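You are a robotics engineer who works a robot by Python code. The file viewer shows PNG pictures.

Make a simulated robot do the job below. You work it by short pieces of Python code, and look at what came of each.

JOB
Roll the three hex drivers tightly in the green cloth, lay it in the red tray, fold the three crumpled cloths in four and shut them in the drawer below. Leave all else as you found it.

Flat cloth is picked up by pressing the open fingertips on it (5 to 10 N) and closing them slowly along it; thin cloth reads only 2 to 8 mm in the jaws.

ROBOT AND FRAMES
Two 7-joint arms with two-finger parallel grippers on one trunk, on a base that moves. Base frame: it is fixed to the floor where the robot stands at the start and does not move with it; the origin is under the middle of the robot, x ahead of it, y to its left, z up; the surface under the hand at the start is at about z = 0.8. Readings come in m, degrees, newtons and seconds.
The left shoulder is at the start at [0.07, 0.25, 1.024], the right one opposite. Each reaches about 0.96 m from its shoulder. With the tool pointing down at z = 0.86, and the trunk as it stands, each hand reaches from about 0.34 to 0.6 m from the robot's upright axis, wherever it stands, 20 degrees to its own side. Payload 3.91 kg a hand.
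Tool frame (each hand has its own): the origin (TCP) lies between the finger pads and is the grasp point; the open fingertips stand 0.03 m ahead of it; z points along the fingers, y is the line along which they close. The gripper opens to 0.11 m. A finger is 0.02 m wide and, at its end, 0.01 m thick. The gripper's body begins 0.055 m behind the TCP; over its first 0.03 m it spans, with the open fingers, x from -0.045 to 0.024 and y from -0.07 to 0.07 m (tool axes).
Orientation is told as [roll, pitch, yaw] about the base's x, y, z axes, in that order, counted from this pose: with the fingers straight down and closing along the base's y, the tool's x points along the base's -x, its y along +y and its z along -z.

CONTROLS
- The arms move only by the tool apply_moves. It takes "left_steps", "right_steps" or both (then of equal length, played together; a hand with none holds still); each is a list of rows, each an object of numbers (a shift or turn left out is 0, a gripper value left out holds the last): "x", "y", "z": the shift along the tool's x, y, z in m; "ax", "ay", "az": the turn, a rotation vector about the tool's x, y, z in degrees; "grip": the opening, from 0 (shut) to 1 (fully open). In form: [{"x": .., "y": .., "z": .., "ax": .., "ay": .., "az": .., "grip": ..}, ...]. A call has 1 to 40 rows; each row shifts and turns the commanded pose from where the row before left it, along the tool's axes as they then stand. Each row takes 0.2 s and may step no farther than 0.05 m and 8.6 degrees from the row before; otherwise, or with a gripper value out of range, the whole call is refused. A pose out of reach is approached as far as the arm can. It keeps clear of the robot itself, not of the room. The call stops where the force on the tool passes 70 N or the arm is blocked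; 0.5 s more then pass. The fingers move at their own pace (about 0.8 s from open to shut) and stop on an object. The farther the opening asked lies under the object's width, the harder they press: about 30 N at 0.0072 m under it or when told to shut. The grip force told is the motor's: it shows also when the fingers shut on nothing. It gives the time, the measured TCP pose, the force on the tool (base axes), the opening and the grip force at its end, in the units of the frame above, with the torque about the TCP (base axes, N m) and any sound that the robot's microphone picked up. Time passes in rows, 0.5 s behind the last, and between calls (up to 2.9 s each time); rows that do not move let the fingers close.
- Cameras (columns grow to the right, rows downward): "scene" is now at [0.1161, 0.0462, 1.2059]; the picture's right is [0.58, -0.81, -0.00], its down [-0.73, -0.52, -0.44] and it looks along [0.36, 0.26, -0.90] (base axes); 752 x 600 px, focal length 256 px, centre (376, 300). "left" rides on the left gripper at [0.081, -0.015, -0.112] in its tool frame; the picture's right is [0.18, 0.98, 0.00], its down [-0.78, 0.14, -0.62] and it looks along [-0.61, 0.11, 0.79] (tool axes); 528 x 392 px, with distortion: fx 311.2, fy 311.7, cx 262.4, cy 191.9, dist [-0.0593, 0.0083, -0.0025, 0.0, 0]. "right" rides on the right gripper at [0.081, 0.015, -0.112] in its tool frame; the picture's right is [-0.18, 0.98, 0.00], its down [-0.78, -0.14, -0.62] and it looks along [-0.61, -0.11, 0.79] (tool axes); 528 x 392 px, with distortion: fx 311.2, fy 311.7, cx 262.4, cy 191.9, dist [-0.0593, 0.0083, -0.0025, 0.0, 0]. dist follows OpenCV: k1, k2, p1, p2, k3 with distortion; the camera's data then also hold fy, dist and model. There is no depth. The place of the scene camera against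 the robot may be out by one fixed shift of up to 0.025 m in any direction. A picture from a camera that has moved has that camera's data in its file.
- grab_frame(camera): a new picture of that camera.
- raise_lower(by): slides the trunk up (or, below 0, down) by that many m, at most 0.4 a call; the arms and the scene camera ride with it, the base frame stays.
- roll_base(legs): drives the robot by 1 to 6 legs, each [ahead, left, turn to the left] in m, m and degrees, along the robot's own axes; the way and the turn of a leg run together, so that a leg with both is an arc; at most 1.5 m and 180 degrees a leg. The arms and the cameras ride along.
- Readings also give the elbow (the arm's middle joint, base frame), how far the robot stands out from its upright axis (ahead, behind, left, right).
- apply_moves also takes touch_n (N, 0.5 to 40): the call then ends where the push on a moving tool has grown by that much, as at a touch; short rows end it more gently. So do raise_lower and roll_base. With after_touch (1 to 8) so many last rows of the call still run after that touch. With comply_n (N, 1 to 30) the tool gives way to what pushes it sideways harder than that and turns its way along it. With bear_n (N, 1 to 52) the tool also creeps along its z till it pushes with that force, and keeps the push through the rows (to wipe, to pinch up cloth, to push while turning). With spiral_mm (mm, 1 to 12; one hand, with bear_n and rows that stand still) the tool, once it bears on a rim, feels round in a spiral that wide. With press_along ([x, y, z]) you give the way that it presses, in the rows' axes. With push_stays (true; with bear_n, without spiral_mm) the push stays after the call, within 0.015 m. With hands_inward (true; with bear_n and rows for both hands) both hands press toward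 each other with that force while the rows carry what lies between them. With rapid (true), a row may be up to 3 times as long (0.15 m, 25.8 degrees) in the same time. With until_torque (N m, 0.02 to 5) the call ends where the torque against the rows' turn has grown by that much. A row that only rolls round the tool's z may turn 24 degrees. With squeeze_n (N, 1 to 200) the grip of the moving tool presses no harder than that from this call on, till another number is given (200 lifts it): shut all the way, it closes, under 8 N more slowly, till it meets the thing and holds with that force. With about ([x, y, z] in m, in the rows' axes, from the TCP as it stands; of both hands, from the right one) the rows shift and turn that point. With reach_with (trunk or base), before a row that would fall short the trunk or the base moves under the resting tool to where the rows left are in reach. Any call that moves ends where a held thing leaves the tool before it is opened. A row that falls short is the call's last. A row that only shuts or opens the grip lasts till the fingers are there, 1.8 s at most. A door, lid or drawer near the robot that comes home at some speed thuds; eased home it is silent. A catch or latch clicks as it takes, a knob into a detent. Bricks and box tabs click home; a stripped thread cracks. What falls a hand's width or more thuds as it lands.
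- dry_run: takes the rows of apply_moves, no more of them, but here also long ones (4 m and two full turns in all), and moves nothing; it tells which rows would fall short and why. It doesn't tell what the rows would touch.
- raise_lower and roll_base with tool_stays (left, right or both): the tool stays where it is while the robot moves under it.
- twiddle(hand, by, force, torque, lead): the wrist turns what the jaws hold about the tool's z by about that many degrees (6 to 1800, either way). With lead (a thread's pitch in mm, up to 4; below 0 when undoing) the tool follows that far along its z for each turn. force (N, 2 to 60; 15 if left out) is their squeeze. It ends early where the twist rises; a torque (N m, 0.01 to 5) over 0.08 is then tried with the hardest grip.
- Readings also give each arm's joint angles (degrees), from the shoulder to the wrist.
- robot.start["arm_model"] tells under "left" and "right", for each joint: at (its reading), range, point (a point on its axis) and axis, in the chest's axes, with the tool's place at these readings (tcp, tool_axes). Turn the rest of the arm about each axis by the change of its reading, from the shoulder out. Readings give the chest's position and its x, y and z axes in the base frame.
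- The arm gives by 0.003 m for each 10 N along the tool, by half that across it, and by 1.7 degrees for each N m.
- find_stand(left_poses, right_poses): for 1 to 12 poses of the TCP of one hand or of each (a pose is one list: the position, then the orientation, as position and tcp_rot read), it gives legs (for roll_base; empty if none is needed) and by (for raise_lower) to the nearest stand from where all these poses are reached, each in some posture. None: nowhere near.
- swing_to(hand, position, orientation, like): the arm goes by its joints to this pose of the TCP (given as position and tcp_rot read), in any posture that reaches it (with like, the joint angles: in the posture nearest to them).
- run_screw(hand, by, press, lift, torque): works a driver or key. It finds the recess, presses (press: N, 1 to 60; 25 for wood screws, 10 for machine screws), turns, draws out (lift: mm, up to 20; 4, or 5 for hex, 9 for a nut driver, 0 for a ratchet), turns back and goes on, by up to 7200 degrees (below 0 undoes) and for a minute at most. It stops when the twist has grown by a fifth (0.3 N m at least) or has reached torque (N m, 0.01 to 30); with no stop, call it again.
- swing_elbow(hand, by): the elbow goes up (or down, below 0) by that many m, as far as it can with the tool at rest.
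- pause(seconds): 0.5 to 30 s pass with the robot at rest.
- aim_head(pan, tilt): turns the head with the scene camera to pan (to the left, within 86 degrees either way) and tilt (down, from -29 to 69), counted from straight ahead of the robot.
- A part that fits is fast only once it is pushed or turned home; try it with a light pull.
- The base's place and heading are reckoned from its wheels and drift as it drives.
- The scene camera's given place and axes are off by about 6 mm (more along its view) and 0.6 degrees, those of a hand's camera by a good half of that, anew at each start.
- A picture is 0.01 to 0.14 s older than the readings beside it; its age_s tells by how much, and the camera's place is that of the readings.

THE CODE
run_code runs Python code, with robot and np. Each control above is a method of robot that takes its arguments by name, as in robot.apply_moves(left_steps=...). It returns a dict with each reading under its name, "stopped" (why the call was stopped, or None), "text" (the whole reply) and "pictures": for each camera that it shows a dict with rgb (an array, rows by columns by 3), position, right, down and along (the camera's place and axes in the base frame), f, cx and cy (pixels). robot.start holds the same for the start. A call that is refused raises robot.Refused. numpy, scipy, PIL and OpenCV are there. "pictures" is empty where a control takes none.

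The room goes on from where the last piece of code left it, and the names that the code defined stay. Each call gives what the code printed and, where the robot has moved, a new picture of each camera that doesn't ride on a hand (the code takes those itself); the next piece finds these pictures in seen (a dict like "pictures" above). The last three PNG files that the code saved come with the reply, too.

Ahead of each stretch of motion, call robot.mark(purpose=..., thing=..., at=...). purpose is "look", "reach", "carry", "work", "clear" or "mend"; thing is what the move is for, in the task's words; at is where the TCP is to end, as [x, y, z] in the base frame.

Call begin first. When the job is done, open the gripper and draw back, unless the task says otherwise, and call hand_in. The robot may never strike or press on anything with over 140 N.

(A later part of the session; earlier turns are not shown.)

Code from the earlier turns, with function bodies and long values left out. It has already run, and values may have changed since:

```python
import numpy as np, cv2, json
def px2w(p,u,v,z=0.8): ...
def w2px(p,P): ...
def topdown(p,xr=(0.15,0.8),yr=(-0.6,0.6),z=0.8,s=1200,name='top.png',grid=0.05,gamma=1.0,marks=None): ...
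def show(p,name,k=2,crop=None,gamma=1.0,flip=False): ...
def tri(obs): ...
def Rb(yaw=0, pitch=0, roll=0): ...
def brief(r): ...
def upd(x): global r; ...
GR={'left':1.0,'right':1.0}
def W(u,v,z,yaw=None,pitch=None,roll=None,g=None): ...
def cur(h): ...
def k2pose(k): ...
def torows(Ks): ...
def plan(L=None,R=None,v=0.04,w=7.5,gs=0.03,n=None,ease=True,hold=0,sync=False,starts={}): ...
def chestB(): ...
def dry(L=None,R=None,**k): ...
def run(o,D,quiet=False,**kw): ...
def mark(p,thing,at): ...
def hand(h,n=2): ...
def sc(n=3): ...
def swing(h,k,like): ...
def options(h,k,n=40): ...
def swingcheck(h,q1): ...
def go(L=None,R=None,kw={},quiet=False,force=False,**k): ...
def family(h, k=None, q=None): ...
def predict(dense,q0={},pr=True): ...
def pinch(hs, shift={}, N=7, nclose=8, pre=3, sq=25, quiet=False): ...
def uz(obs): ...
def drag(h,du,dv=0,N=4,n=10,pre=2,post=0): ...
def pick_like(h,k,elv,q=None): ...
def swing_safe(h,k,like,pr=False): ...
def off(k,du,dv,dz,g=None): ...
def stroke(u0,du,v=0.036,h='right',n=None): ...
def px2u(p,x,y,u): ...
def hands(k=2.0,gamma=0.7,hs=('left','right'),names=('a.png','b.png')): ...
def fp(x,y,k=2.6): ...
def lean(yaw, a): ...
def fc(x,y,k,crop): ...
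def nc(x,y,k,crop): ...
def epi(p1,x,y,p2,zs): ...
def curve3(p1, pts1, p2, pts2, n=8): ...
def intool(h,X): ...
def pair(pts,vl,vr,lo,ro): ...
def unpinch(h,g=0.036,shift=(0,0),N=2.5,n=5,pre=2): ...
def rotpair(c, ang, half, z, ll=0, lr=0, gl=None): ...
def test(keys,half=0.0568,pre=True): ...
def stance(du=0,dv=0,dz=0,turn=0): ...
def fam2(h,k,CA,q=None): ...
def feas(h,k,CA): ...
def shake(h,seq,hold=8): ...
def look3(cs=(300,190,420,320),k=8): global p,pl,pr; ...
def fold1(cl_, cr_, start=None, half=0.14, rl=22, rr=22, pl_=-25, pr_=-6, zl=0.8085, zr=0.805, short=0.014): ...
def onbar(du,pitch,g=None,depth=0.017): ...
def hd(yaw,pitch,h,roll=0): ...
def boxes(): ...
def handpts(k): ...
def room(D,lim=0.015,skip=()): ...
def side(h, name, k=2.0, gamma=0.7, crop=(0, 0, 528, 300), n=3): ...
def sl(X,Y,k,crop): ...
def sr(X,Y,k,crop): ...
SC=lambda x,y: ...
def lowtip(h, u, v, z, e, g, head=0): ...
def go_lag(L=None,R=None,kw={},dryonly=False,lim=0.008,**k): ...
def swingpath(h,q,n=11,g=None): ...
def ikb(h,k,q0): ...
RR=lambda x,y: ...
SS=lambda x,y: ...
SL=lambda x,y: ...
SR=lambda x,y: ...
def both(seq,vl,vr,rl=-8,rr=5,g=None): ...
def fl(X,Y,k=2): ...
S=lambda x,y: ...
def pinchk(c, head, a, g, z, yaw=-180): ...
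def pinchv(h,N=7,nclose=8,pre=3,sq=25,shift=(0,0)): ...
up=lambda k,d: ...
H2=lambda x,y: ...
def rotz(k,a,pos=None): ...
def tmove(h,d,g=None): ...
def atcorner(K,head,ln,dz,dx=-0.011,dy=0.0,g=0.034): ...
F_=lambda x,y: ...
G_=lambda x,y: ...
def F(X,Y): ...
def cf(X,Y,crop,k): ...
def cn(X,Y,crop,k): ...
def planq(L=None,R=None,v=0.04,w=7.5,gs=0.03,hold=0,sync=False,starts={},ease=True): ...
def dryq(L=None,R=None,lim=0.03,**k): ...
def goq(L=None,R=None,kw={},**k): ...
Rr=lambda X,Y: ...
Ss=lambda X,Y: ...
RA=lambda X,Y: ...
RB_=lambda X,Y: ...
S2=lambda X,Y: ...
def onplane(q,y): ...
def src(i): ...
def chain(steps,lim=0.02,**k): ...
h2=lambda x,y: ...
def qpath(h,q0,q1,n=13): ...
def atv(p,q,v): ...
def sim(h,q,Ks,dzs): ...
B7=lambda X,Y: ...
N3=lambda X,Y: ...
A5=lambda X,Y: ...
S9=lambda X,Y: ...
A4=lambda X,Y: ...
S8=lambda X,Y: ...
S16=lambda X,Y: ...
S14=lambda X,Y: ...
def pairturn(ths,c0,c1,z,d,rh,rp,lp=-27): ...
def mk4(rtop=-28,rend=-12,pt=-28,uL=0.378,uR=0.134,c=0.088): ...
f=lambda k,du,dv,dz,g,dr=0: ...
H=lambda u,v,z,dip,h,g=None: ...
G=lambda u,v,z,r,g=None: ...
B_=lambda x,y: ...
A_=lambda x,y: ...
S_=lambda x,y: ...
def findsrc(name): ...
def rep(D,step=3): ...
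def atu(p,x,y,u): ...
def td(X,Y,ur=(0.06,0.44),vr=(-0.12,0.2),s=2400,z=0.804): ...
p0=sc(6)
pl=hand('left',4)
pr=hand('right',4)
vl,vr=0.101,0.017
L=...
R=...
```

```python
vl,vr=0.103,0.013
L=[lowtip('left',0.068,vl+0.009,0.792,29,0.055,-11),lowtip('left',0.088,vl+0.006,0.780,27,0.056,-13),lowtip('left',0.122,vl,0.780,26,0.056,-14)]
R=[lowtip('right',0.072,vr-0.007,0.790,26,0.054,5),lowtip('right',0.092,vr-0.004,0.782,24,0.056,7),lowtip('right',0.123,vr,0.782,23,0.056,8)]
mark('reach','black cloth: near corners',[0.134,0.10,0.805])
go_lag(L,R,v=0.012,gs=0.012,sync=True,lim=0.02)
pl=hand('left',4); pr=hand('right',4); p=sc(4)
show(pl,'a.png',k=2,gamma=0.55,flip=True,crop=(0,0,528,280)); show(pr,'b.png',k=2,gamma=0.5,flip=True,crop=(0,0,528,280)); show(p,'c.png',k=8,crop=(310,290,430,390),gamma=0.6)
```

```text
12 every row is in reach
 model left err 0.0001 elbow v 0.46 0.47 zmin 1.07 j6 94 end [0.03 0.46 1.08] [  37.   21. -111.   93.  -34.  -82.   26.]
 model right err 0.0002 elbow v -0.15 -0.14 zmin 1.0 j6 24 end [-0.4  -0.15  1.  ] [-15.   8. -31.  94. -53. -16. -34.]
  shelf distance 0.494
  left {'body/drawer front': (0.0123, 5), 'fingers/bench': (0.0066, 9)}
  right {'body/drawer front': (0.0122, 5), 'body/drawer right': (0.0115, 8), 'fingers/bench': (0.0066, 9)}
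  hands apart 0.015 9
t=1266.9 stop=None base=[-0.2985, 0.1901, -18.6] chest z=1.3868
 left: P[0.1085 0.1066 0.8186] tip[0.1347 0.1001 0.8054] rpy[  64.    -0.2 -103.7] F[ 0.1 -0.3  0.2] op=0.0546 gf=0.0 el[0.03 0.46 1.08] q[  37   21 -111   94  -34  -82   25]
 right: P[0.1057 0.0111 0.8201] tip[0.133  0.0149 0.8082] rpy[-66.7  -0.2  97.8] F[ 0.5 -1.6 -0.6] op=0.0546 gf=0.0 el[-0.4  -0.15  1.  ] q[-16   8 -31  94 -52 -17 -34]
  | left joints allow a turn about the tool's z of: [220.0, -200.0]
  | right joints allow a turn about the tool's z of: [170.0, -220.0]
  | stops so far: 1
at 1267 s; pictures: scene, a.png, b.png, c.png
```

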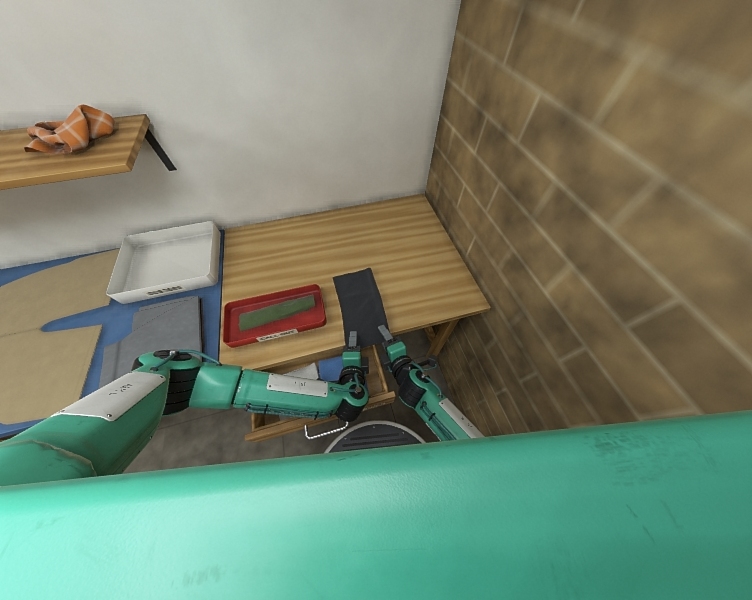

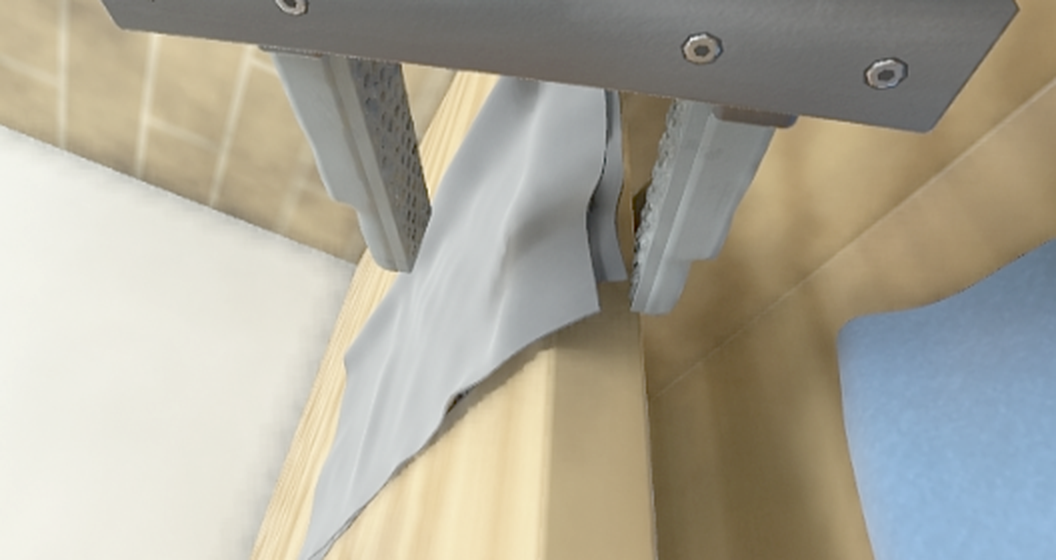

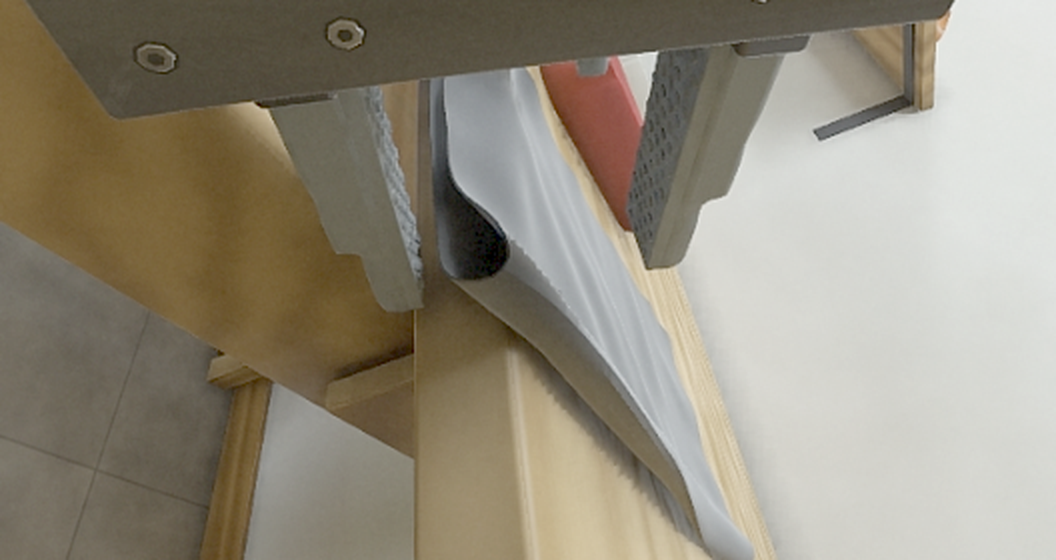

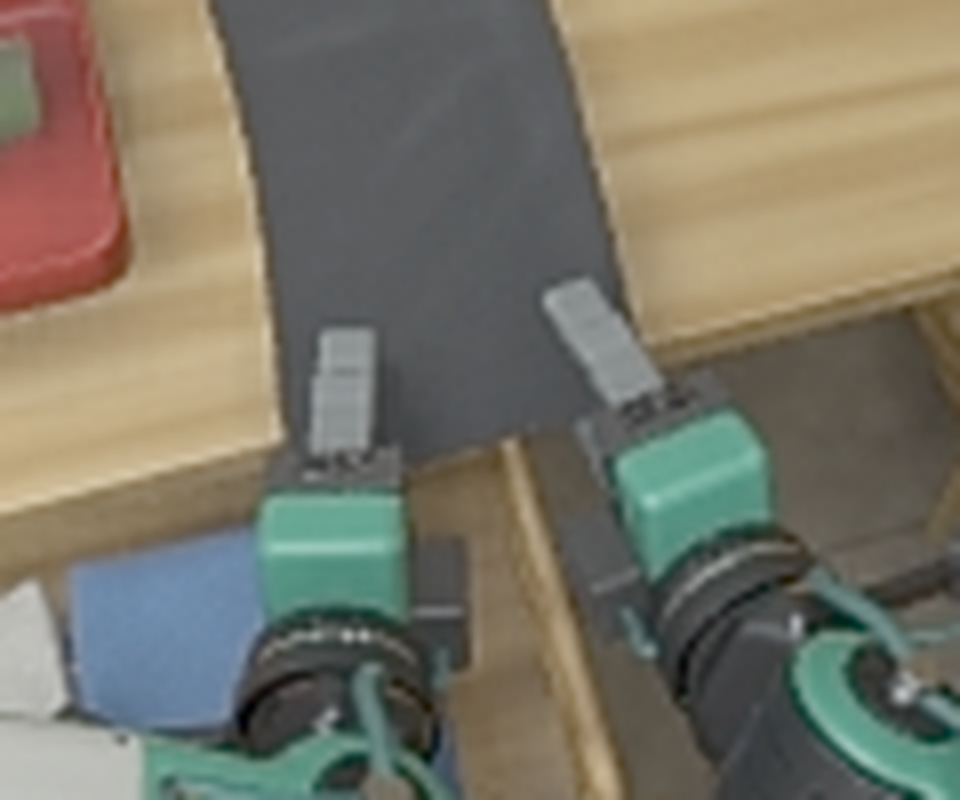

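```python
L=[lowtip('left',0.122,vl,0.802,23,0.03,-14),lowtip('left',0.1235,vl,0.810,22,0.012,-14),lowtip('left',0.124,vl,0.812,22,0.0,-14)]
R=[lowtip('right',0.123,vr,0.803,20,0.034,8),lowtip('right',0.1245,vr,0.811,19,0.015,8),lowtip('right',0.125,vr,0.813,19,0.0,8)]
mark('reach','black cloth: near corners',[0.124,0.103,0.812])
go_lag(L,R,v=0.007,gs=0.008,sync=True,lim=0.015,kw=dict(squeeze_n=200))
pl=hand('left',4); pr=hand('right',4); p=sc(6)
cL=(200,60,360,240); cR=(180,60,340,240)
show(pl,'a.png',k=5,gamma=0.55,flip=True,crop=cL); show(pr,'b.png',k=5,gamma=0.5,flip=True,crop=cR); topdown(p,(0.06,0.44),(-0.12,0.2),0.804,2400,'c.png',0.02,0.6)
```

```text
13 every row is in reach
 model left err 0.0001 elbow v 0.46 0.46 zmin 1.08 j6 85 end [0.03 0.46 1.08] [  36.   21. -112.   93.  -39.  -85.   27.]
 model right err 0.0001 elbow v -0.15 -0.1 zmin 1.0 j6 17 end [-0.42 -0.1   1.01] [-20.   2. -22.  93. -63.  -6. -32.]
  shelf distance 0.495
  left {'fingers/bench': (0.0059, 0)}
  right {'body/drawer right': (0.0095, 10), 'fingers/bench': (0.0075, 5)}
  hands apart 0.016 0
t=1274.6 stop=None base=[-0.2985, 0.1901, -18.6] chest z=1.3868
 left: P[0.0969 0.1097 0.8234] tip[0.1239 0.103  0.8122] rpy[  68.    -0.  -104.1] F[ 0.3 -0.2 -0.2] op=0.0021 gf=30.3 el[0.02 0.46 1.07] q[  36   21 -112   94  -39  -85   26]
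 right: P[0.0972 0.0092 0.8225] tip[0.1253 0.0132 0.8127] rpy[-70.9   0.2  98.2] F[ 0.9 -1.7 -0.6] op=0.0033 gf=4.5 el[-0.42 -0.1   1.01] q[-20   2 -23  94 -63  -6 -32]
  | left joints allow a turn about the tool's z of: [220.0, -170.0]
  | right joints allow a turn about the tool's z of: [270.0, -180.0]
  | stops so far: 1
at 1275 s; pictures: scene, a.png, b.png, c.png
```

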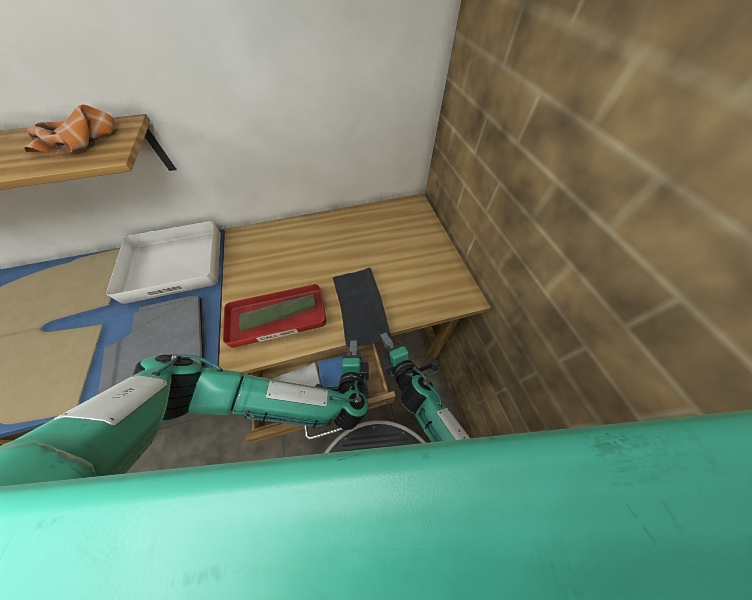

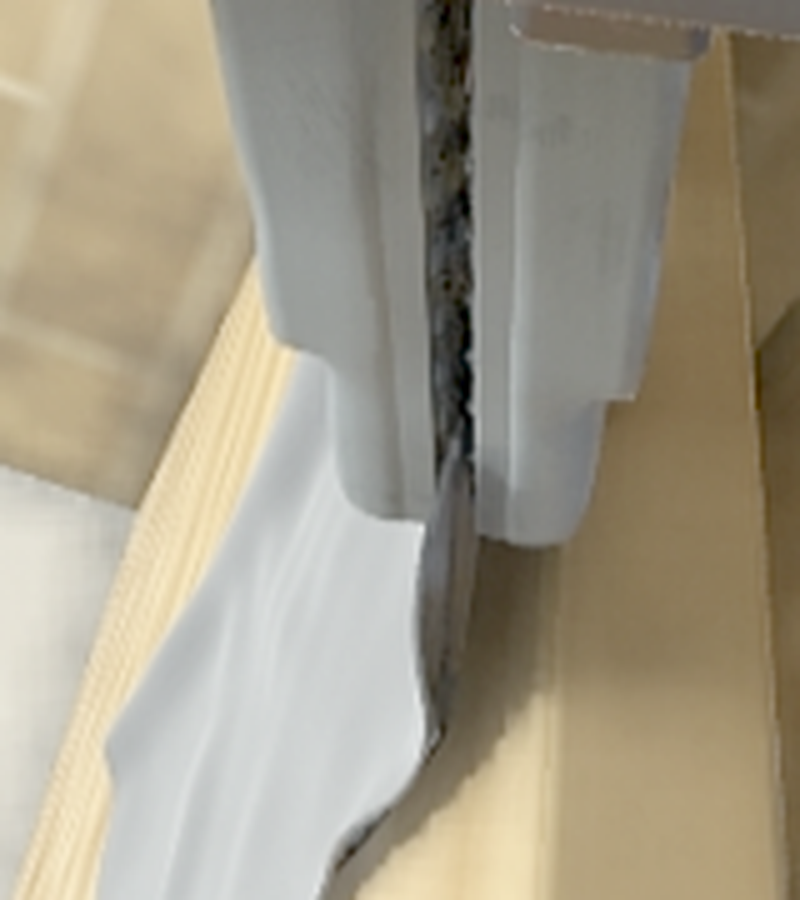

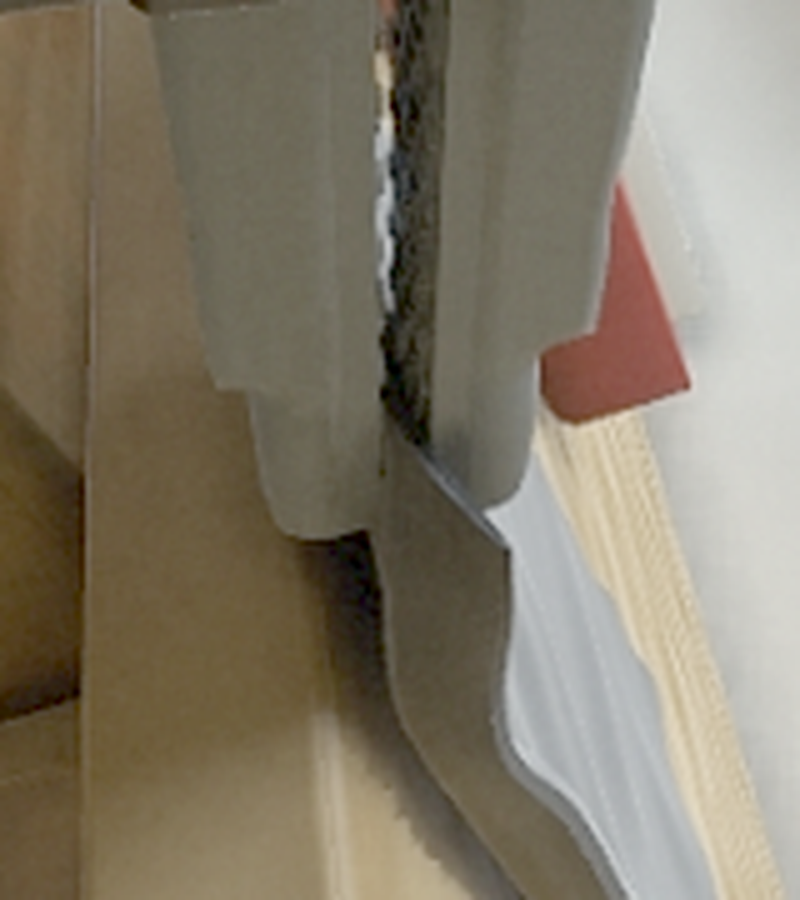

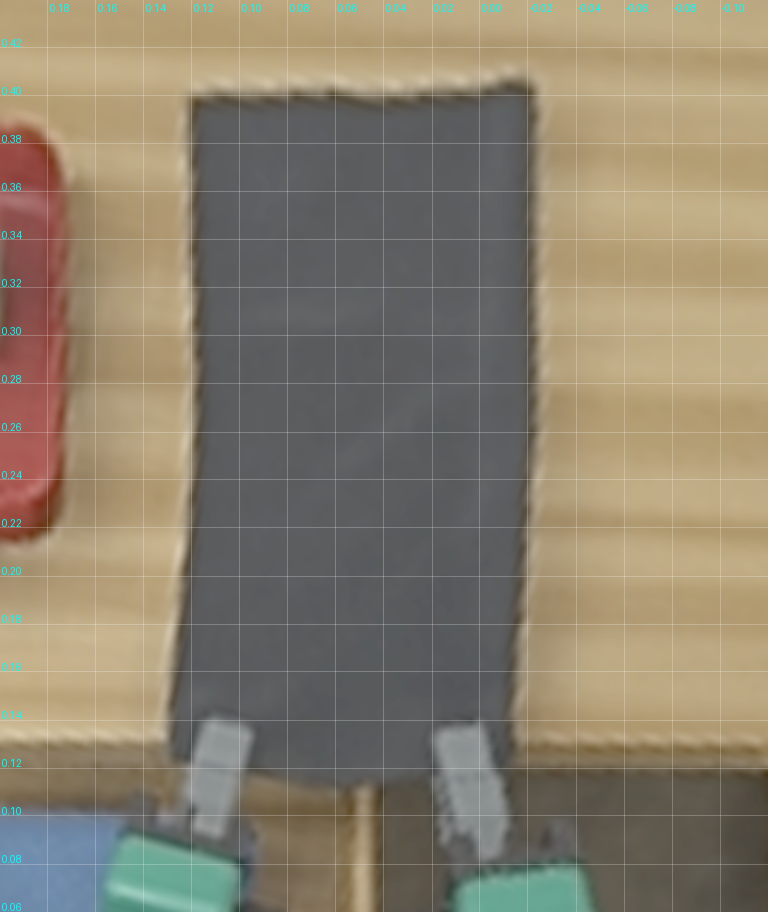

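```python
x=upd(robot.pause(seconds=0.5)); brief(x)
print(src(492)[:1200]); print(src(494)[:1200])
seq=[(0.108,0.853,-56,0.0),(0.084,0.91,-38,-0.001),(0.057,0.946,-20,-0.002),(0.082,0.937,-11,-0.003),(0.11,0.921,0,-0.004),(0.152,0.897,8,-0.005)]
L,R=both(seq,0.102,0.014,rl=-14,rr=5)
for K,dp in ((L,0.000),(R,0.002)):
    for k,fr in zip(K,(0.4,0.8,1,1,1,0.8)):
        zt=Rb(*k[3:6])[:,2]; k[0]+=dp*fr*zt[0]; k[2]+=dp*fr*zt[2]
o,D=dry(L,R,v=0.014,sync=True); room(D,0.025)
print(np.linalg.norm(D['left'][:,:3]-D['right'][:,:3],axis=1).round(3))
```

```text
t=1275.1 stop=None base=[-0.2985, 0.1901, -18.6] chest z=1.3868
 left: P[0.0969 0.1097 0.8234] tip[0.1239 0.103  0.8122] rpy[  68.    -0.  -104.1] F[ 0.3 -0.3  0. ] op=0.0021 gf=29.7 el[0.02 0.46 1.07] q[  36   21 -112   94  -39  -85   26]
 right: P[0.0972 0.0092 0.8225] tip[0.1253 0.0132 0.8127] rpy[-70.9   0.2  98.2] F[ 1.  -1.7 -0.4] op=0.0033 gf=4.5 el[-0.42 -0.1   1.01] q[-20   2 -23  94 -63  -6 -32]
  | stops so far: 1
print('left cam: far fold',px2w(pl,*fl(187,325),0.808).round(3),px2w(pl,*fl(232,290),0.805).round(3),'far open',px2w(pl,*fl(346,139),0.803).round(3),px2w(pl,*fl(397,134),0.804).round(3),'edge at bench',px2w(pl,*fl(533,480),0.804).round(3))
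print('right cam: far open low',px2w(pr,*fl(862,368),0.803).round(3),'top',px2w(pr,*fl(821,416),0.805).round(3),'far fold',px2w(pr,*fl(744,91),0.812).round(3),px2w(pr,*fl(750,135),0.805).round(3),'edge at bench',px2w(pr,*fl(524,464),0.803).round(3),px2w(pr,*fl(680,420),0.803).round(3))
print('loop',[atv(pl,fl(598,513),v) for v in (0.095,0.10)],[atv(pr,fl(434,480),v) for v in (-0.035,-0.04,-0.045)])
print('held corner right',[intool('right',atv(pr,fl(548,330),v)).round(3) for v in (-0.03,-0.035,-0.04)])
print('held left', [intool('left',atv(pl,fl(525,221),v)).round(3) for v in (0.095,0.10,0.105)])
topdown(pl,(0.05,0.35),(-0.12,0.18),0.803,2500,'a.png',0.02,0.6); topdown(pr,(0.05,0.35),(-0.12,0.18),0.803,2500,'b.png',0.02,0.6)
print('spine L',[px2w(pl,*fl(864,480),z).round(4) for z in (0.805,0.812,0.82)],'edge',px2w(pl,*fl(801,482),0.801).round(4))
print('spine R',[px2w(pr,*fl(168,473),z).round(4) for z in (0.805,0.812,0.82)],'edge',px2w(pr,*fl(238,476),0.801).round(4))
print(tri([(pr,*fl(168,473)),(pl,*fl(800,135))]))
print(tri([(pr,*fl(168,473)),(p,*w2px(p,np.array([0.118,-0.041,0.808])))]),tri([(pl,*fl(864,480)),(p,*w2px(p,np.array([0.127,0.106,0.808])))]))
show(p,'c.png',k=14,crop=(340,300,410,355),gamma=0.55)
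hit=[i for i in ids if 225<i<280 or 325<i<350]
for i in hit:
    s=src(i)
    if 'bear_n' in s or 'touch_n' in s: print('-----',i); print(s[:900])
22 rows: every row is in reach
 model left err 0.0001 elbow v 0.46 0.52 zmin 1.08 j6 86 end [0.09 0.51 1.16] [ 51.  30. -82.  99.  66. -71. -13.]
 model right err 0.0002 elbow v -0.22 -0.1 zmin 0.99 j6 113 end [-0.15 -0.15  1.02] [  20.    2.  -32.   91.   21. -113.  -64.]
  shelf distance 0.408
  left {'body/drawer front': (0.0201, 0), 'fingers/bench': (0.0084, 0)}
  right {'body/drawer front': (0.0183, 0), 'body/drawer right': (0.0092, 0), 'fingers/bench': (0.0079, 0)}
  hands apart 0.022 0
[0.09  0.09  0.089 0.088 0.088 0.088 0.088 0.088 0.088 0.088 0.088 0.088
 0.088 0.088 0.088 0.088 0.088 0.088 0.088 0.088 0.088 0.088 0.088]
at 1275 s; pictures: scene
```

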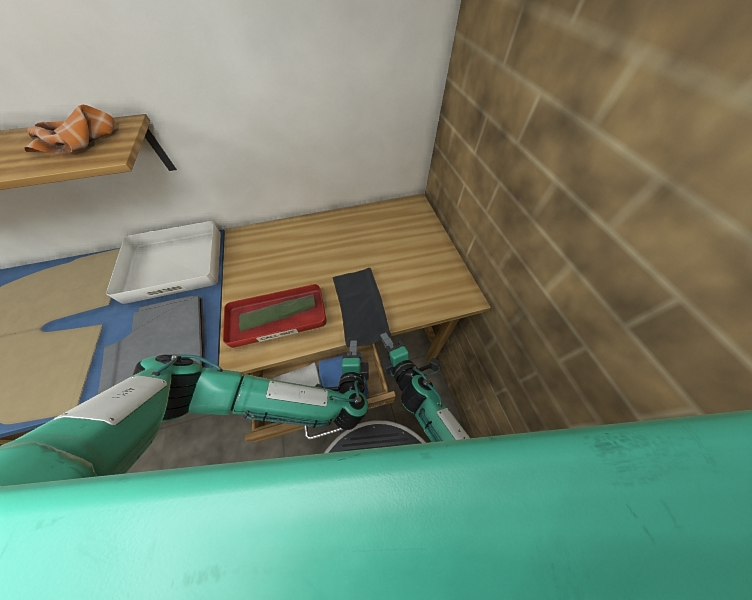

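```python
print(GR)
mark('reach','black cloth: near corners',[0.125,0.013,0.813])
x=upd(robot.apply_moves(right_steps=[{'grip':0.0},{'grip':0.0}],squeeze_n=200)); brief(x); print(x['text'][:600])
```

```text
{'left': 0.0, 'right': 1.400676323190717e-32}
t=1275.6 stop=None base=[-0.2985, 0.1901, -18.6] chest z=1.3868
 left: P[0.0969 0.1097 0.8234] tip[0.1239 0.103  0.8122] rpy[  68.    -0.  -104.1] F[ 0.4 -0.4  0. ] op=0.0021 gf=29.7 el[0.02 0.46 1.07] q[  36   21 -112   94  -39  -85   26]
 right: P[0.0972 0.0092 0.8225] tip[0.1253 0.0132 0.8127] rpy[-70.9   0.2  98.2] F[ 0.9 -1.6 -0.6] op=0.0033 gf=4.6 el[-0.42 -0.1   1.01] q[-20   2 -23  94 -63  -6 -32]
  | right joints allow a turn about the tool's z of: [270.0, -180.0]
  | stops so far: 1
clock: 1275.6
left_position: [0.1116, 0.0948, 0.8234]
left_tcp_rot: [68.0, 0.0, -112.3]
left_contact_force: [0.3, -0.4, 0.0]
left_mean force: [0.26, -0.31, 0.0]
left_moment: [0.02, 0.06, 0.07]
left_opening: 0.0021
left_grasp_force: 29.7
left_joint angles: [35.8, 20.9, -112.1, 93.5, -39.1, -85.2, 26.3]
left_elbow: [0.09, 0.453, 1.074]
right_position: [0.0975, -0.0048, 0.8225]
right_tcp_rot: [-70.9, 0.2, 90.0]
right_contact_force: [0.7, -1.7, -0.6]
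right_mean force: [0.73, -1.76, -0.6]
right_moment: [0.07, -0.05, 0.2]
right_opening: 0.0033
right_grasp_force: 4.6
right_joint angles: [-20.5, 2.0,
at 1276 s; pictures: scene
```

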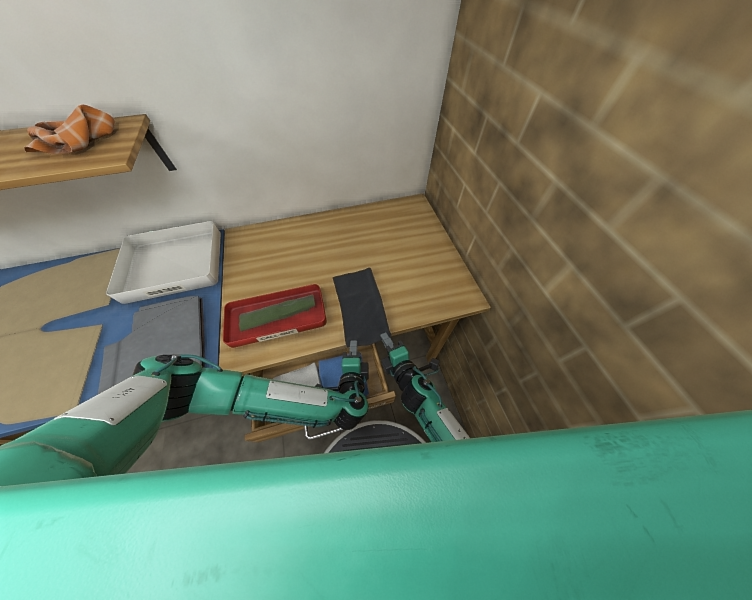

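```python
x=upd(robot.apply_moves(right_steps=[{'grip':0.007/0.11},{'grip':0.0},{'grip':0.0}],squeeze_n=200)); GR['right']=0.0; brief(x)
pr=hand('right',4); show(pr,'b.png',k=5,gamma=0.5,flip=True,crop=cR)
```

```text
t=1276.6 stop=None base=[-0.2985, 0.1901, -18.6] chest z=1.3868
 left: P[0.0969 0.1097 0.8233] tip[0.1239 0.103  0.8121] rpy[  68.    -0.  -104.1] F[ 0.4 -0.4  0. ] op=0.0021 gf=30.4 el[0.02 0.46 1.07] q[  36   21 -112   94  -39  -85   26]
 right: P[0.0977 0.0091 0.8222] tip[0.1258 0.0131 0.8126] rpy[-71.3   0.4  98.2] F[ 0.9 -2.  -0.7] op=0.0021 gf=30.0 el[-0.42 -0.09  1.01] q[-21   1 -22  94 -64  -4 -32]
  | right joints allow a turn about the tool's z of: [270.0, -180.0]
  | stops so far: 1
at 1277 s; pictures: scene, b.png
```

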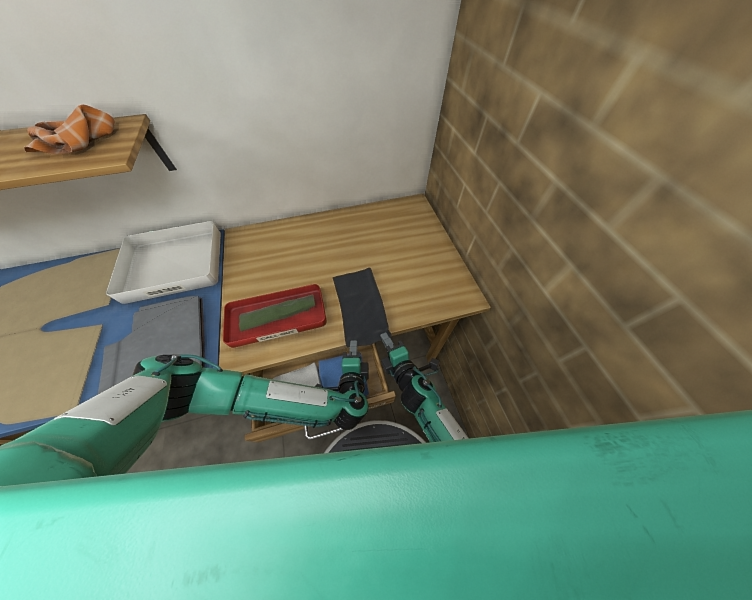

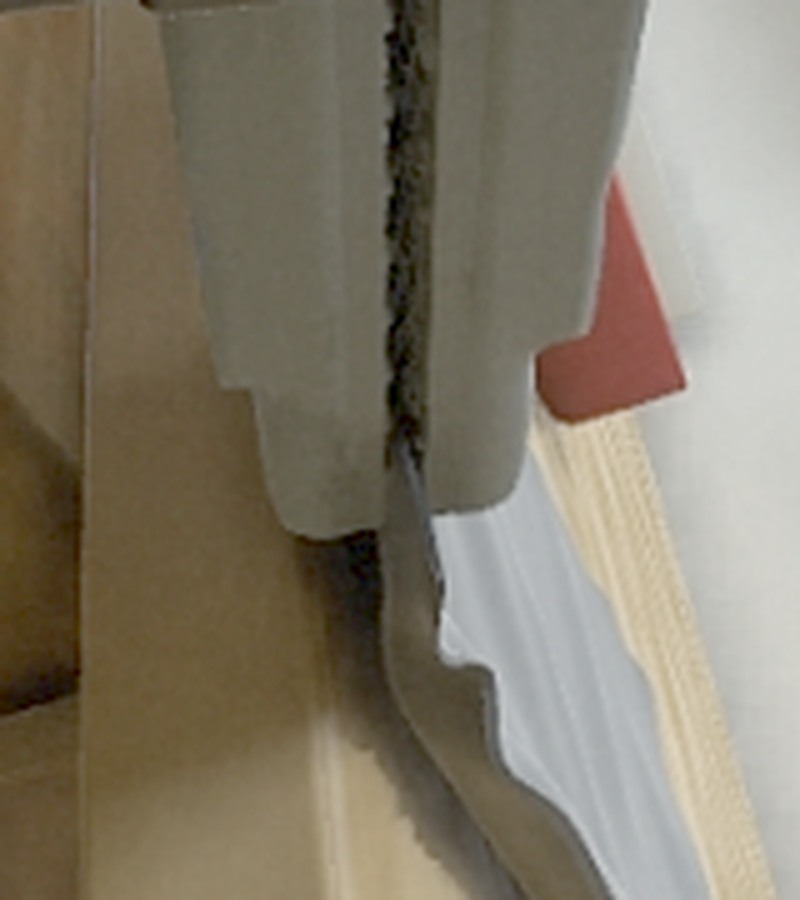

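```python
seq=[(0.108,0.853,-56,0.0),(0.084,0.91,-38,0.0),(0.055,0.946,-20,0.0),(0.080,0.937,-11,-0.001),(0.108,0.921,0,-0.002),(0.150,0.897,8,-0.003)]
L,R=both(seq,0.103,0.013,rl=-14,rr=4)
o,D=dry(L,R,v=0.014,sync=True); room(D,0.025)
mark('work','black cloth: second fold',[0.15,0.10,0.897])
go(L,R,v=0.014,sync=True,hold=1)
pl=hand('left',4); pr=hand('right',4); p=sc(6)
show(pl,'a.png',k=2,gamma=0.55,flip=True,crop=(0,0,528,280)); show(pr,'b.png',k=2,gamma=0.5,flip=True,crop=(0,0,528,280)); show(p,'c.png',k=5,crop=(280,220,460,400),gamma=0.6)
```

```text
22 rows: every row is in reach
 model left err 0.0001 elbow v 0.46 0.52 zmin 1.08 j6 86 end [0.09 0.51 1.17] [ 51.  30. -82.  99.  66. -71. -13.]
 model right err 0.0002 elbow v -0.22 -0.09 zmin 0.99 j6 114 end [-0.15 -0.15  1.02] [  21.    2.  -33.   92.   21. -113.  -63.]
  shelf distance 0.408
  left {'body/drawer front': (0.02, 0), 'fingers/bench': (0.0084, 0)}
  right {'body/drawer front': (0.0178, 0), 'body/drawer right': (0.0082, 0), 'fingers/bench': (0.0073, 0)}
  hands apart 0.022 0
t=1281.5 stop=None base=[-0.2985, 0.1901, -18.6] chest z=1.3864
 left: P[0.154  0.1066 0.9251] tip[0.1501 0.0995 0.8962] rpy[ -7.9 -13.7 -88.2] F[ 0.2 -0.3 -0.3] op=0.0021 gf=29.8 el[0.1  0.51 1.16] q[ 51  30 -83 100  65 -71 -12]
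 right: P[0.1544 0.0079 0.9265] tip[0.1501 0.0101 0.8969] rpy[ 8.2 -4.2 89.5] F[-0.1 -0.  -0.3] op=0.0021 gf=29.8 el[-0.15 -0.14  1.01] q[  19    1  -31   93   19 -114  -65]
  | left joints allow a turn about the tool's z of: [170.0, -230.0]
  | right joints allow a turn about the tool's z of: [240.0, -130.0]
  | stops so far: 1
at 1282 s; pictures: scene, a.png, b.png, c.png
```

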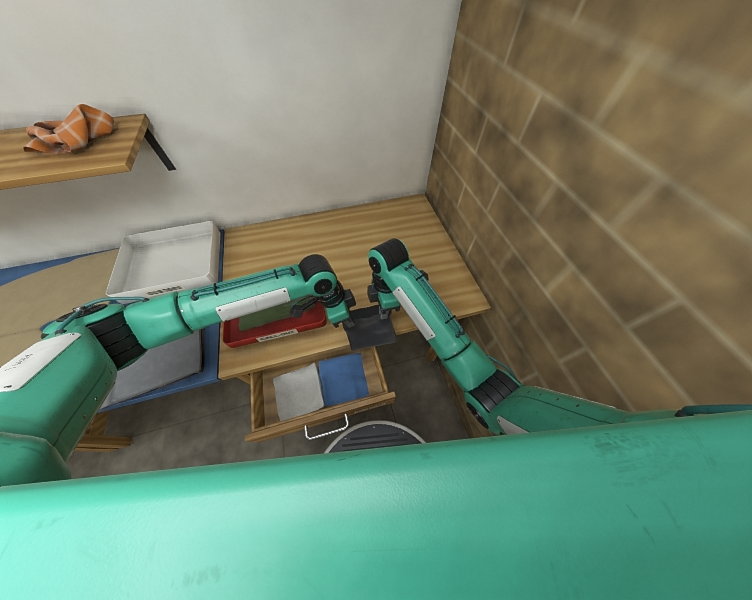

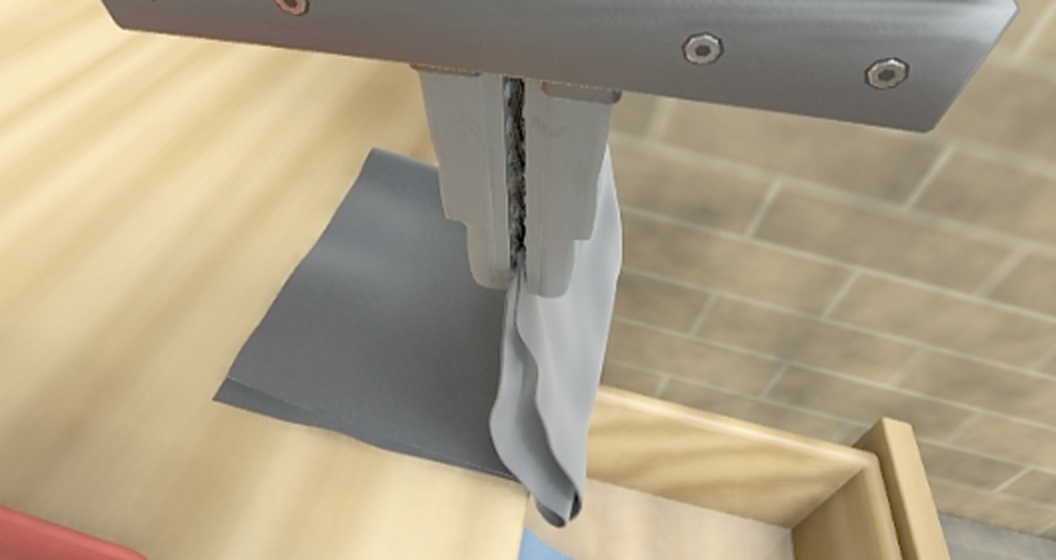

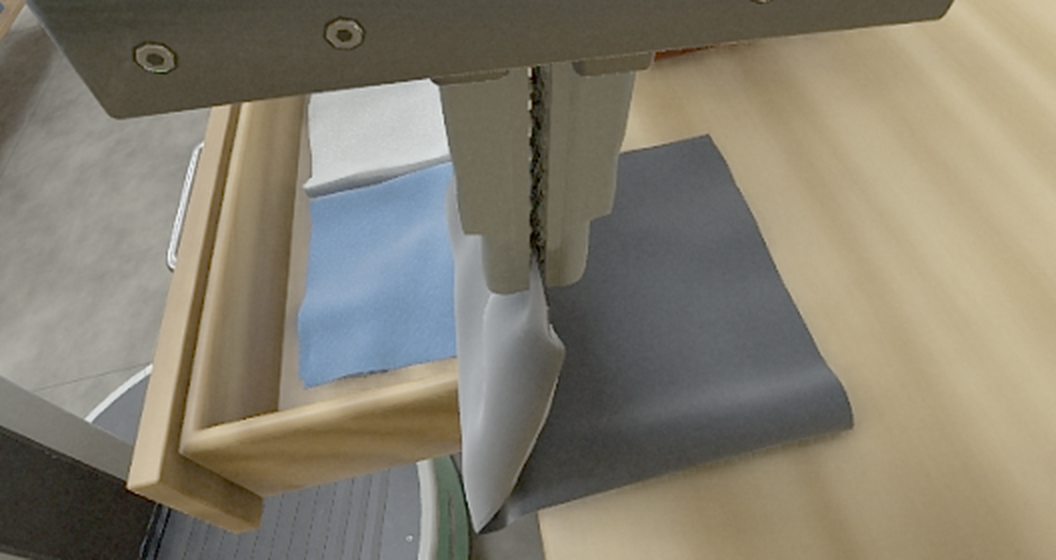

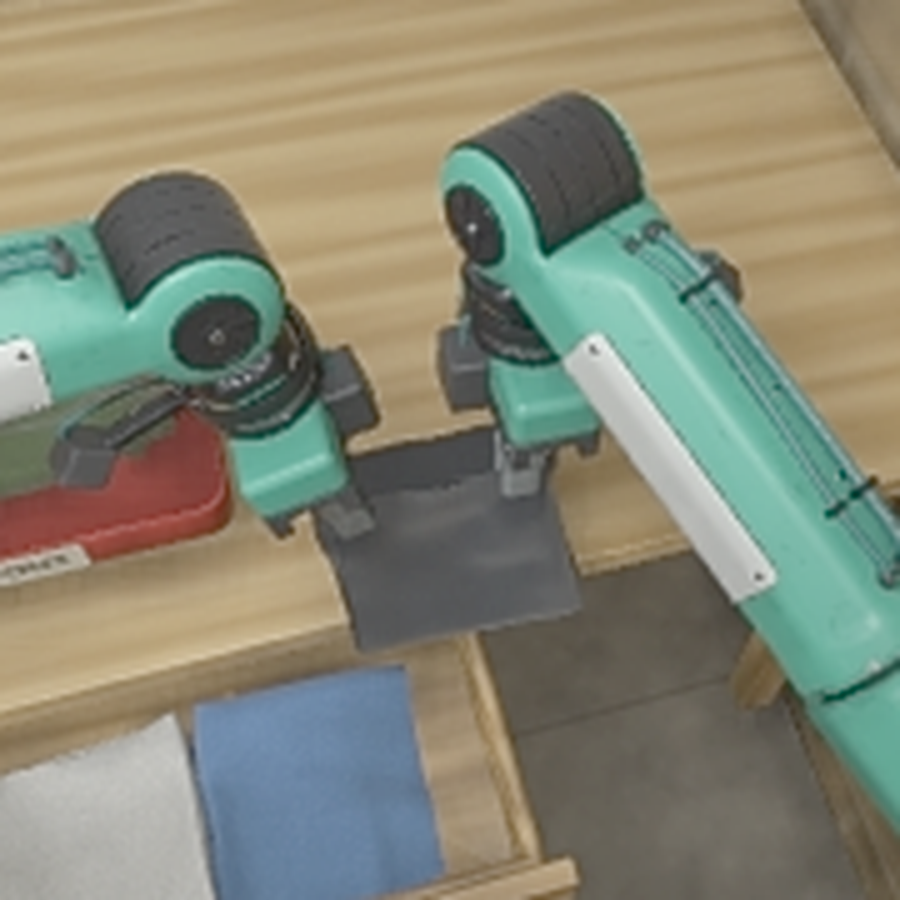

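```python
print('left cam: far open low',px2w(pl,*fl(213,400),0.803).round(3),'top',px2w(pl,*fl(226,376),0.805).round(3),'far tube',px2w(pl,*fl(373,148),0.812).round(3),'edge at bench',px2w(pl,*fl(510,478),0.803).round(3))
print('right cam: far tube',px2w(pr,*fl(853,420),0.807).round(3),px2w(pr,*fl(850,428),0.803).round(3),'far open',px2w(pr,*fl(709,134),0.803).round(3),'tube at bench',px2w(pr,*fl(537,510),0.805).round(3),px2w(pr,*fl(700,465),0.807).round(3))
print('tri far open',tri([(pl,*fl(213,400)),(pr,*fl(709,134))]))
cS=(280,220,460,400)
print('spine L',tri([(pl,*fl(560,527)),(p,*cn(358,650,cS,5))]),'spine R',tri([(pr,*fl(478,532)),(p,*cn(581,607,cS,5))]))
print('held left corner',tri([(pl,*fl(512,290)),(p,*cn(322,520,cS,5))]))
print('tube kink',tri([(pr,*fl(565,348)),(p,*cn(548,490,cS,5))]))
show(p,'c.png',k=12,crop=(335,295,405,355),gamma=0.55)
```

```text
left cam: far open low [0.244 0.114 0.803] top [0.244 0.105 0.805] far tube [ 0.24  -0.029  0.812] edge at bench [0.137 0.113 0.803]
right cam: far tube [ 0.242 -0.023  0.807] [ 0.241 -0.024  0.803] far open [0.245 0.121 0.803] tube at bench [ 0.13  -0.026  0.805] [ 0.187 -0.025  0.807]
tri far open (array([0.24247064, 0.11626871, 0.80867317]), [array([0.7, 0.4]), array([ 0.5, -0.3])])
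spine L (array([0.11627134, 0.11800862, 0.7891083 ]), [array([0.6, 1.4]), array([-0.2,  0.3])]) spine R (array([ 0.10628012, -0.02524884,  0.78969415]), [array([ 0.4, -0.9]), array([-0.2, -0.1])])
held left corner (array([0.15134905, 0.12030943, 0.90693421]), [array([-0.6, -0.7]), array([ 0. , -0.1])])
tube kink (array([ 0.1498658 , -0.01023837,  0.88175962]), [array([ 4.1, -5.4]), array([-0.9, -0.7])])
at 1282 s; pictures: c.png
```

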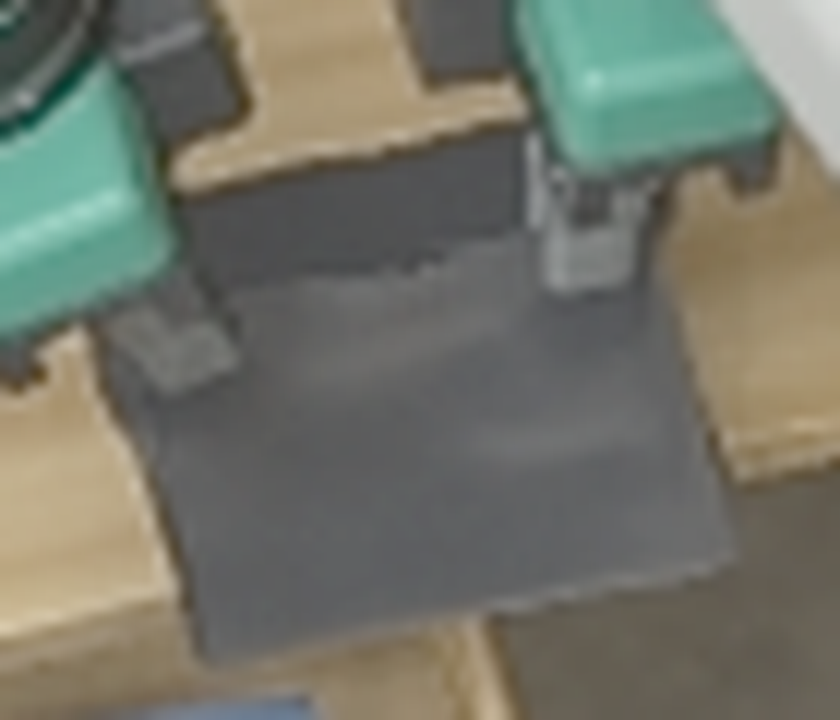

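```python
L=[W(0.186,0.092,0.860,-90,14,-13),W(0.215,0.088,0.831,-90,19,-12),W(0.227,0.087,0.816,-90,22,-11)]
R=[W(0.185,0.001,0.861,90,13,4),W(0.214,-0.004,0.832,90,18,4),W(0.226,-0.005,0.818,90,21,4)]
o,D=dry(L,R,v=0.014,sync=True); room(D,0.025)
```

```text
10 rows: every row is in reach
 model left err 0.0001 elbow v 0.41 0.51 zmin 1.15 j6 75 end [0.11 0.41 1.15] [ 51.  16. -80.  61.  83. -75. -38.]
 model right err 0.0001 elbow v -0.14 -0.12 zmin 1.02 j6 114 end [-0.05 -0.12  1.07] [  36.   -5.  -30.   51.   23. -104.  -73.]
  shelf distance 0.395
  left {'fingers/bench': (0.0099, 10)}
  right {'fingers/bench': (0.0131, 10)}
  hands apart 0.025 10
at 1282 s; pictures: scene
```

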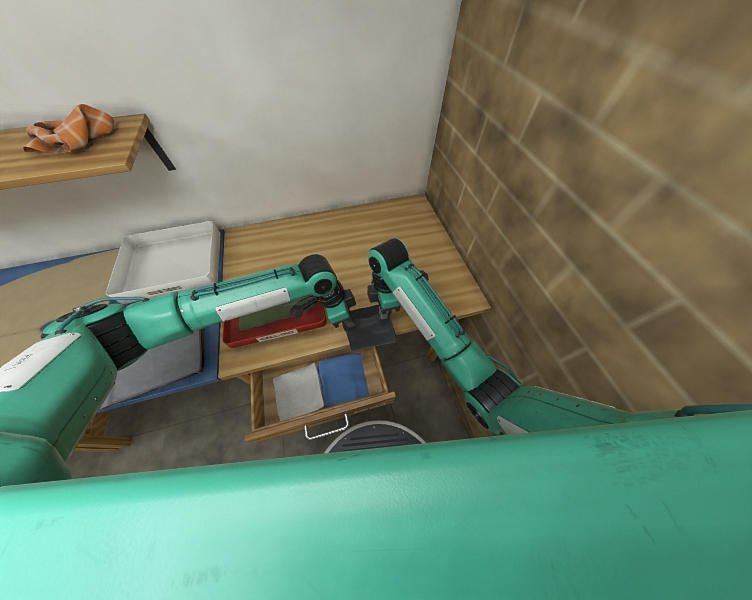

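```python
R=[W(0.185,0.001,0.861,90,10,4),W(0.214,-0.004,0.832,90,16,4),W(0.226,-0.005,0.818,90,21,4)]
o,D=dry(L,R,v=0.014,sync=True)
mark('work','black cloth: second fold',[0.227,0.087,0.816])
go(L,R,v=0.014,sync=True,hold=1)
pl=hand('left',4); pr=hand('right',4); p=sc(6)
show(pl,'a.png',k=2,gamma=0.55,flip=True,crop=(0,0,528,280)); show(pr,'b.png',k=2,gamma=0.5,flip=True,crop=(0,0,528,280)); topdown(p,(0.05,0.35),(-0.12,0.18),0.808,2500,'c.png',0.02,0.6)
```

```text
10 rows: every row is in reach
 model left err 0.0001 elbow v 0.41 0.51 zmin 1.15 j6 75 end [0.11 0.41 1.15] [ 51.  16. -80.  61.  83. -75. -38.]
 model right err 0.0002 elbow v -0.14 -0.12 zmin 1.02 j6 114 end [-0.05 -0.12  1.07] [  36.   -5.  -30.   51.   23. -104.  -73.]
  shelf distance 0.395
t=1284.2 stop=None base=[-0.2985, 0.1901, -18.6] chest z=1.3865
 left: P[0.2369 0.0925 0.8437] tip[0.2259 0.0868 0.8164] rpy[-22.3 -10.3 -85.9] F[-0.3 -1.6  0.4] op=0.0021 gf=29.6 el[0.11 0.42 1.14] q[ 51  17 -79  63  82 -75 -37]
 right: P[ 0.2361 -0.0072  0.8462] tip[ 0.2255 -0.0051  0.8182] rpy[20.8 -3.8 88.5] F[-0.4  1.6 -0.6] op=0.0021 gf=29.6 el[-0.06 -0.12  1.07] q[  35   -5  -29   53   22 -105  -73]
  | left joints allow a turn about the tool's z of: [130.0, -150.0]
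  | right joints allow a turn about the tool's z of: [90.0, -110.0]
  | stops so far: 1
at 1284 s; pictures: scene, a.png, b.png, c.png
```

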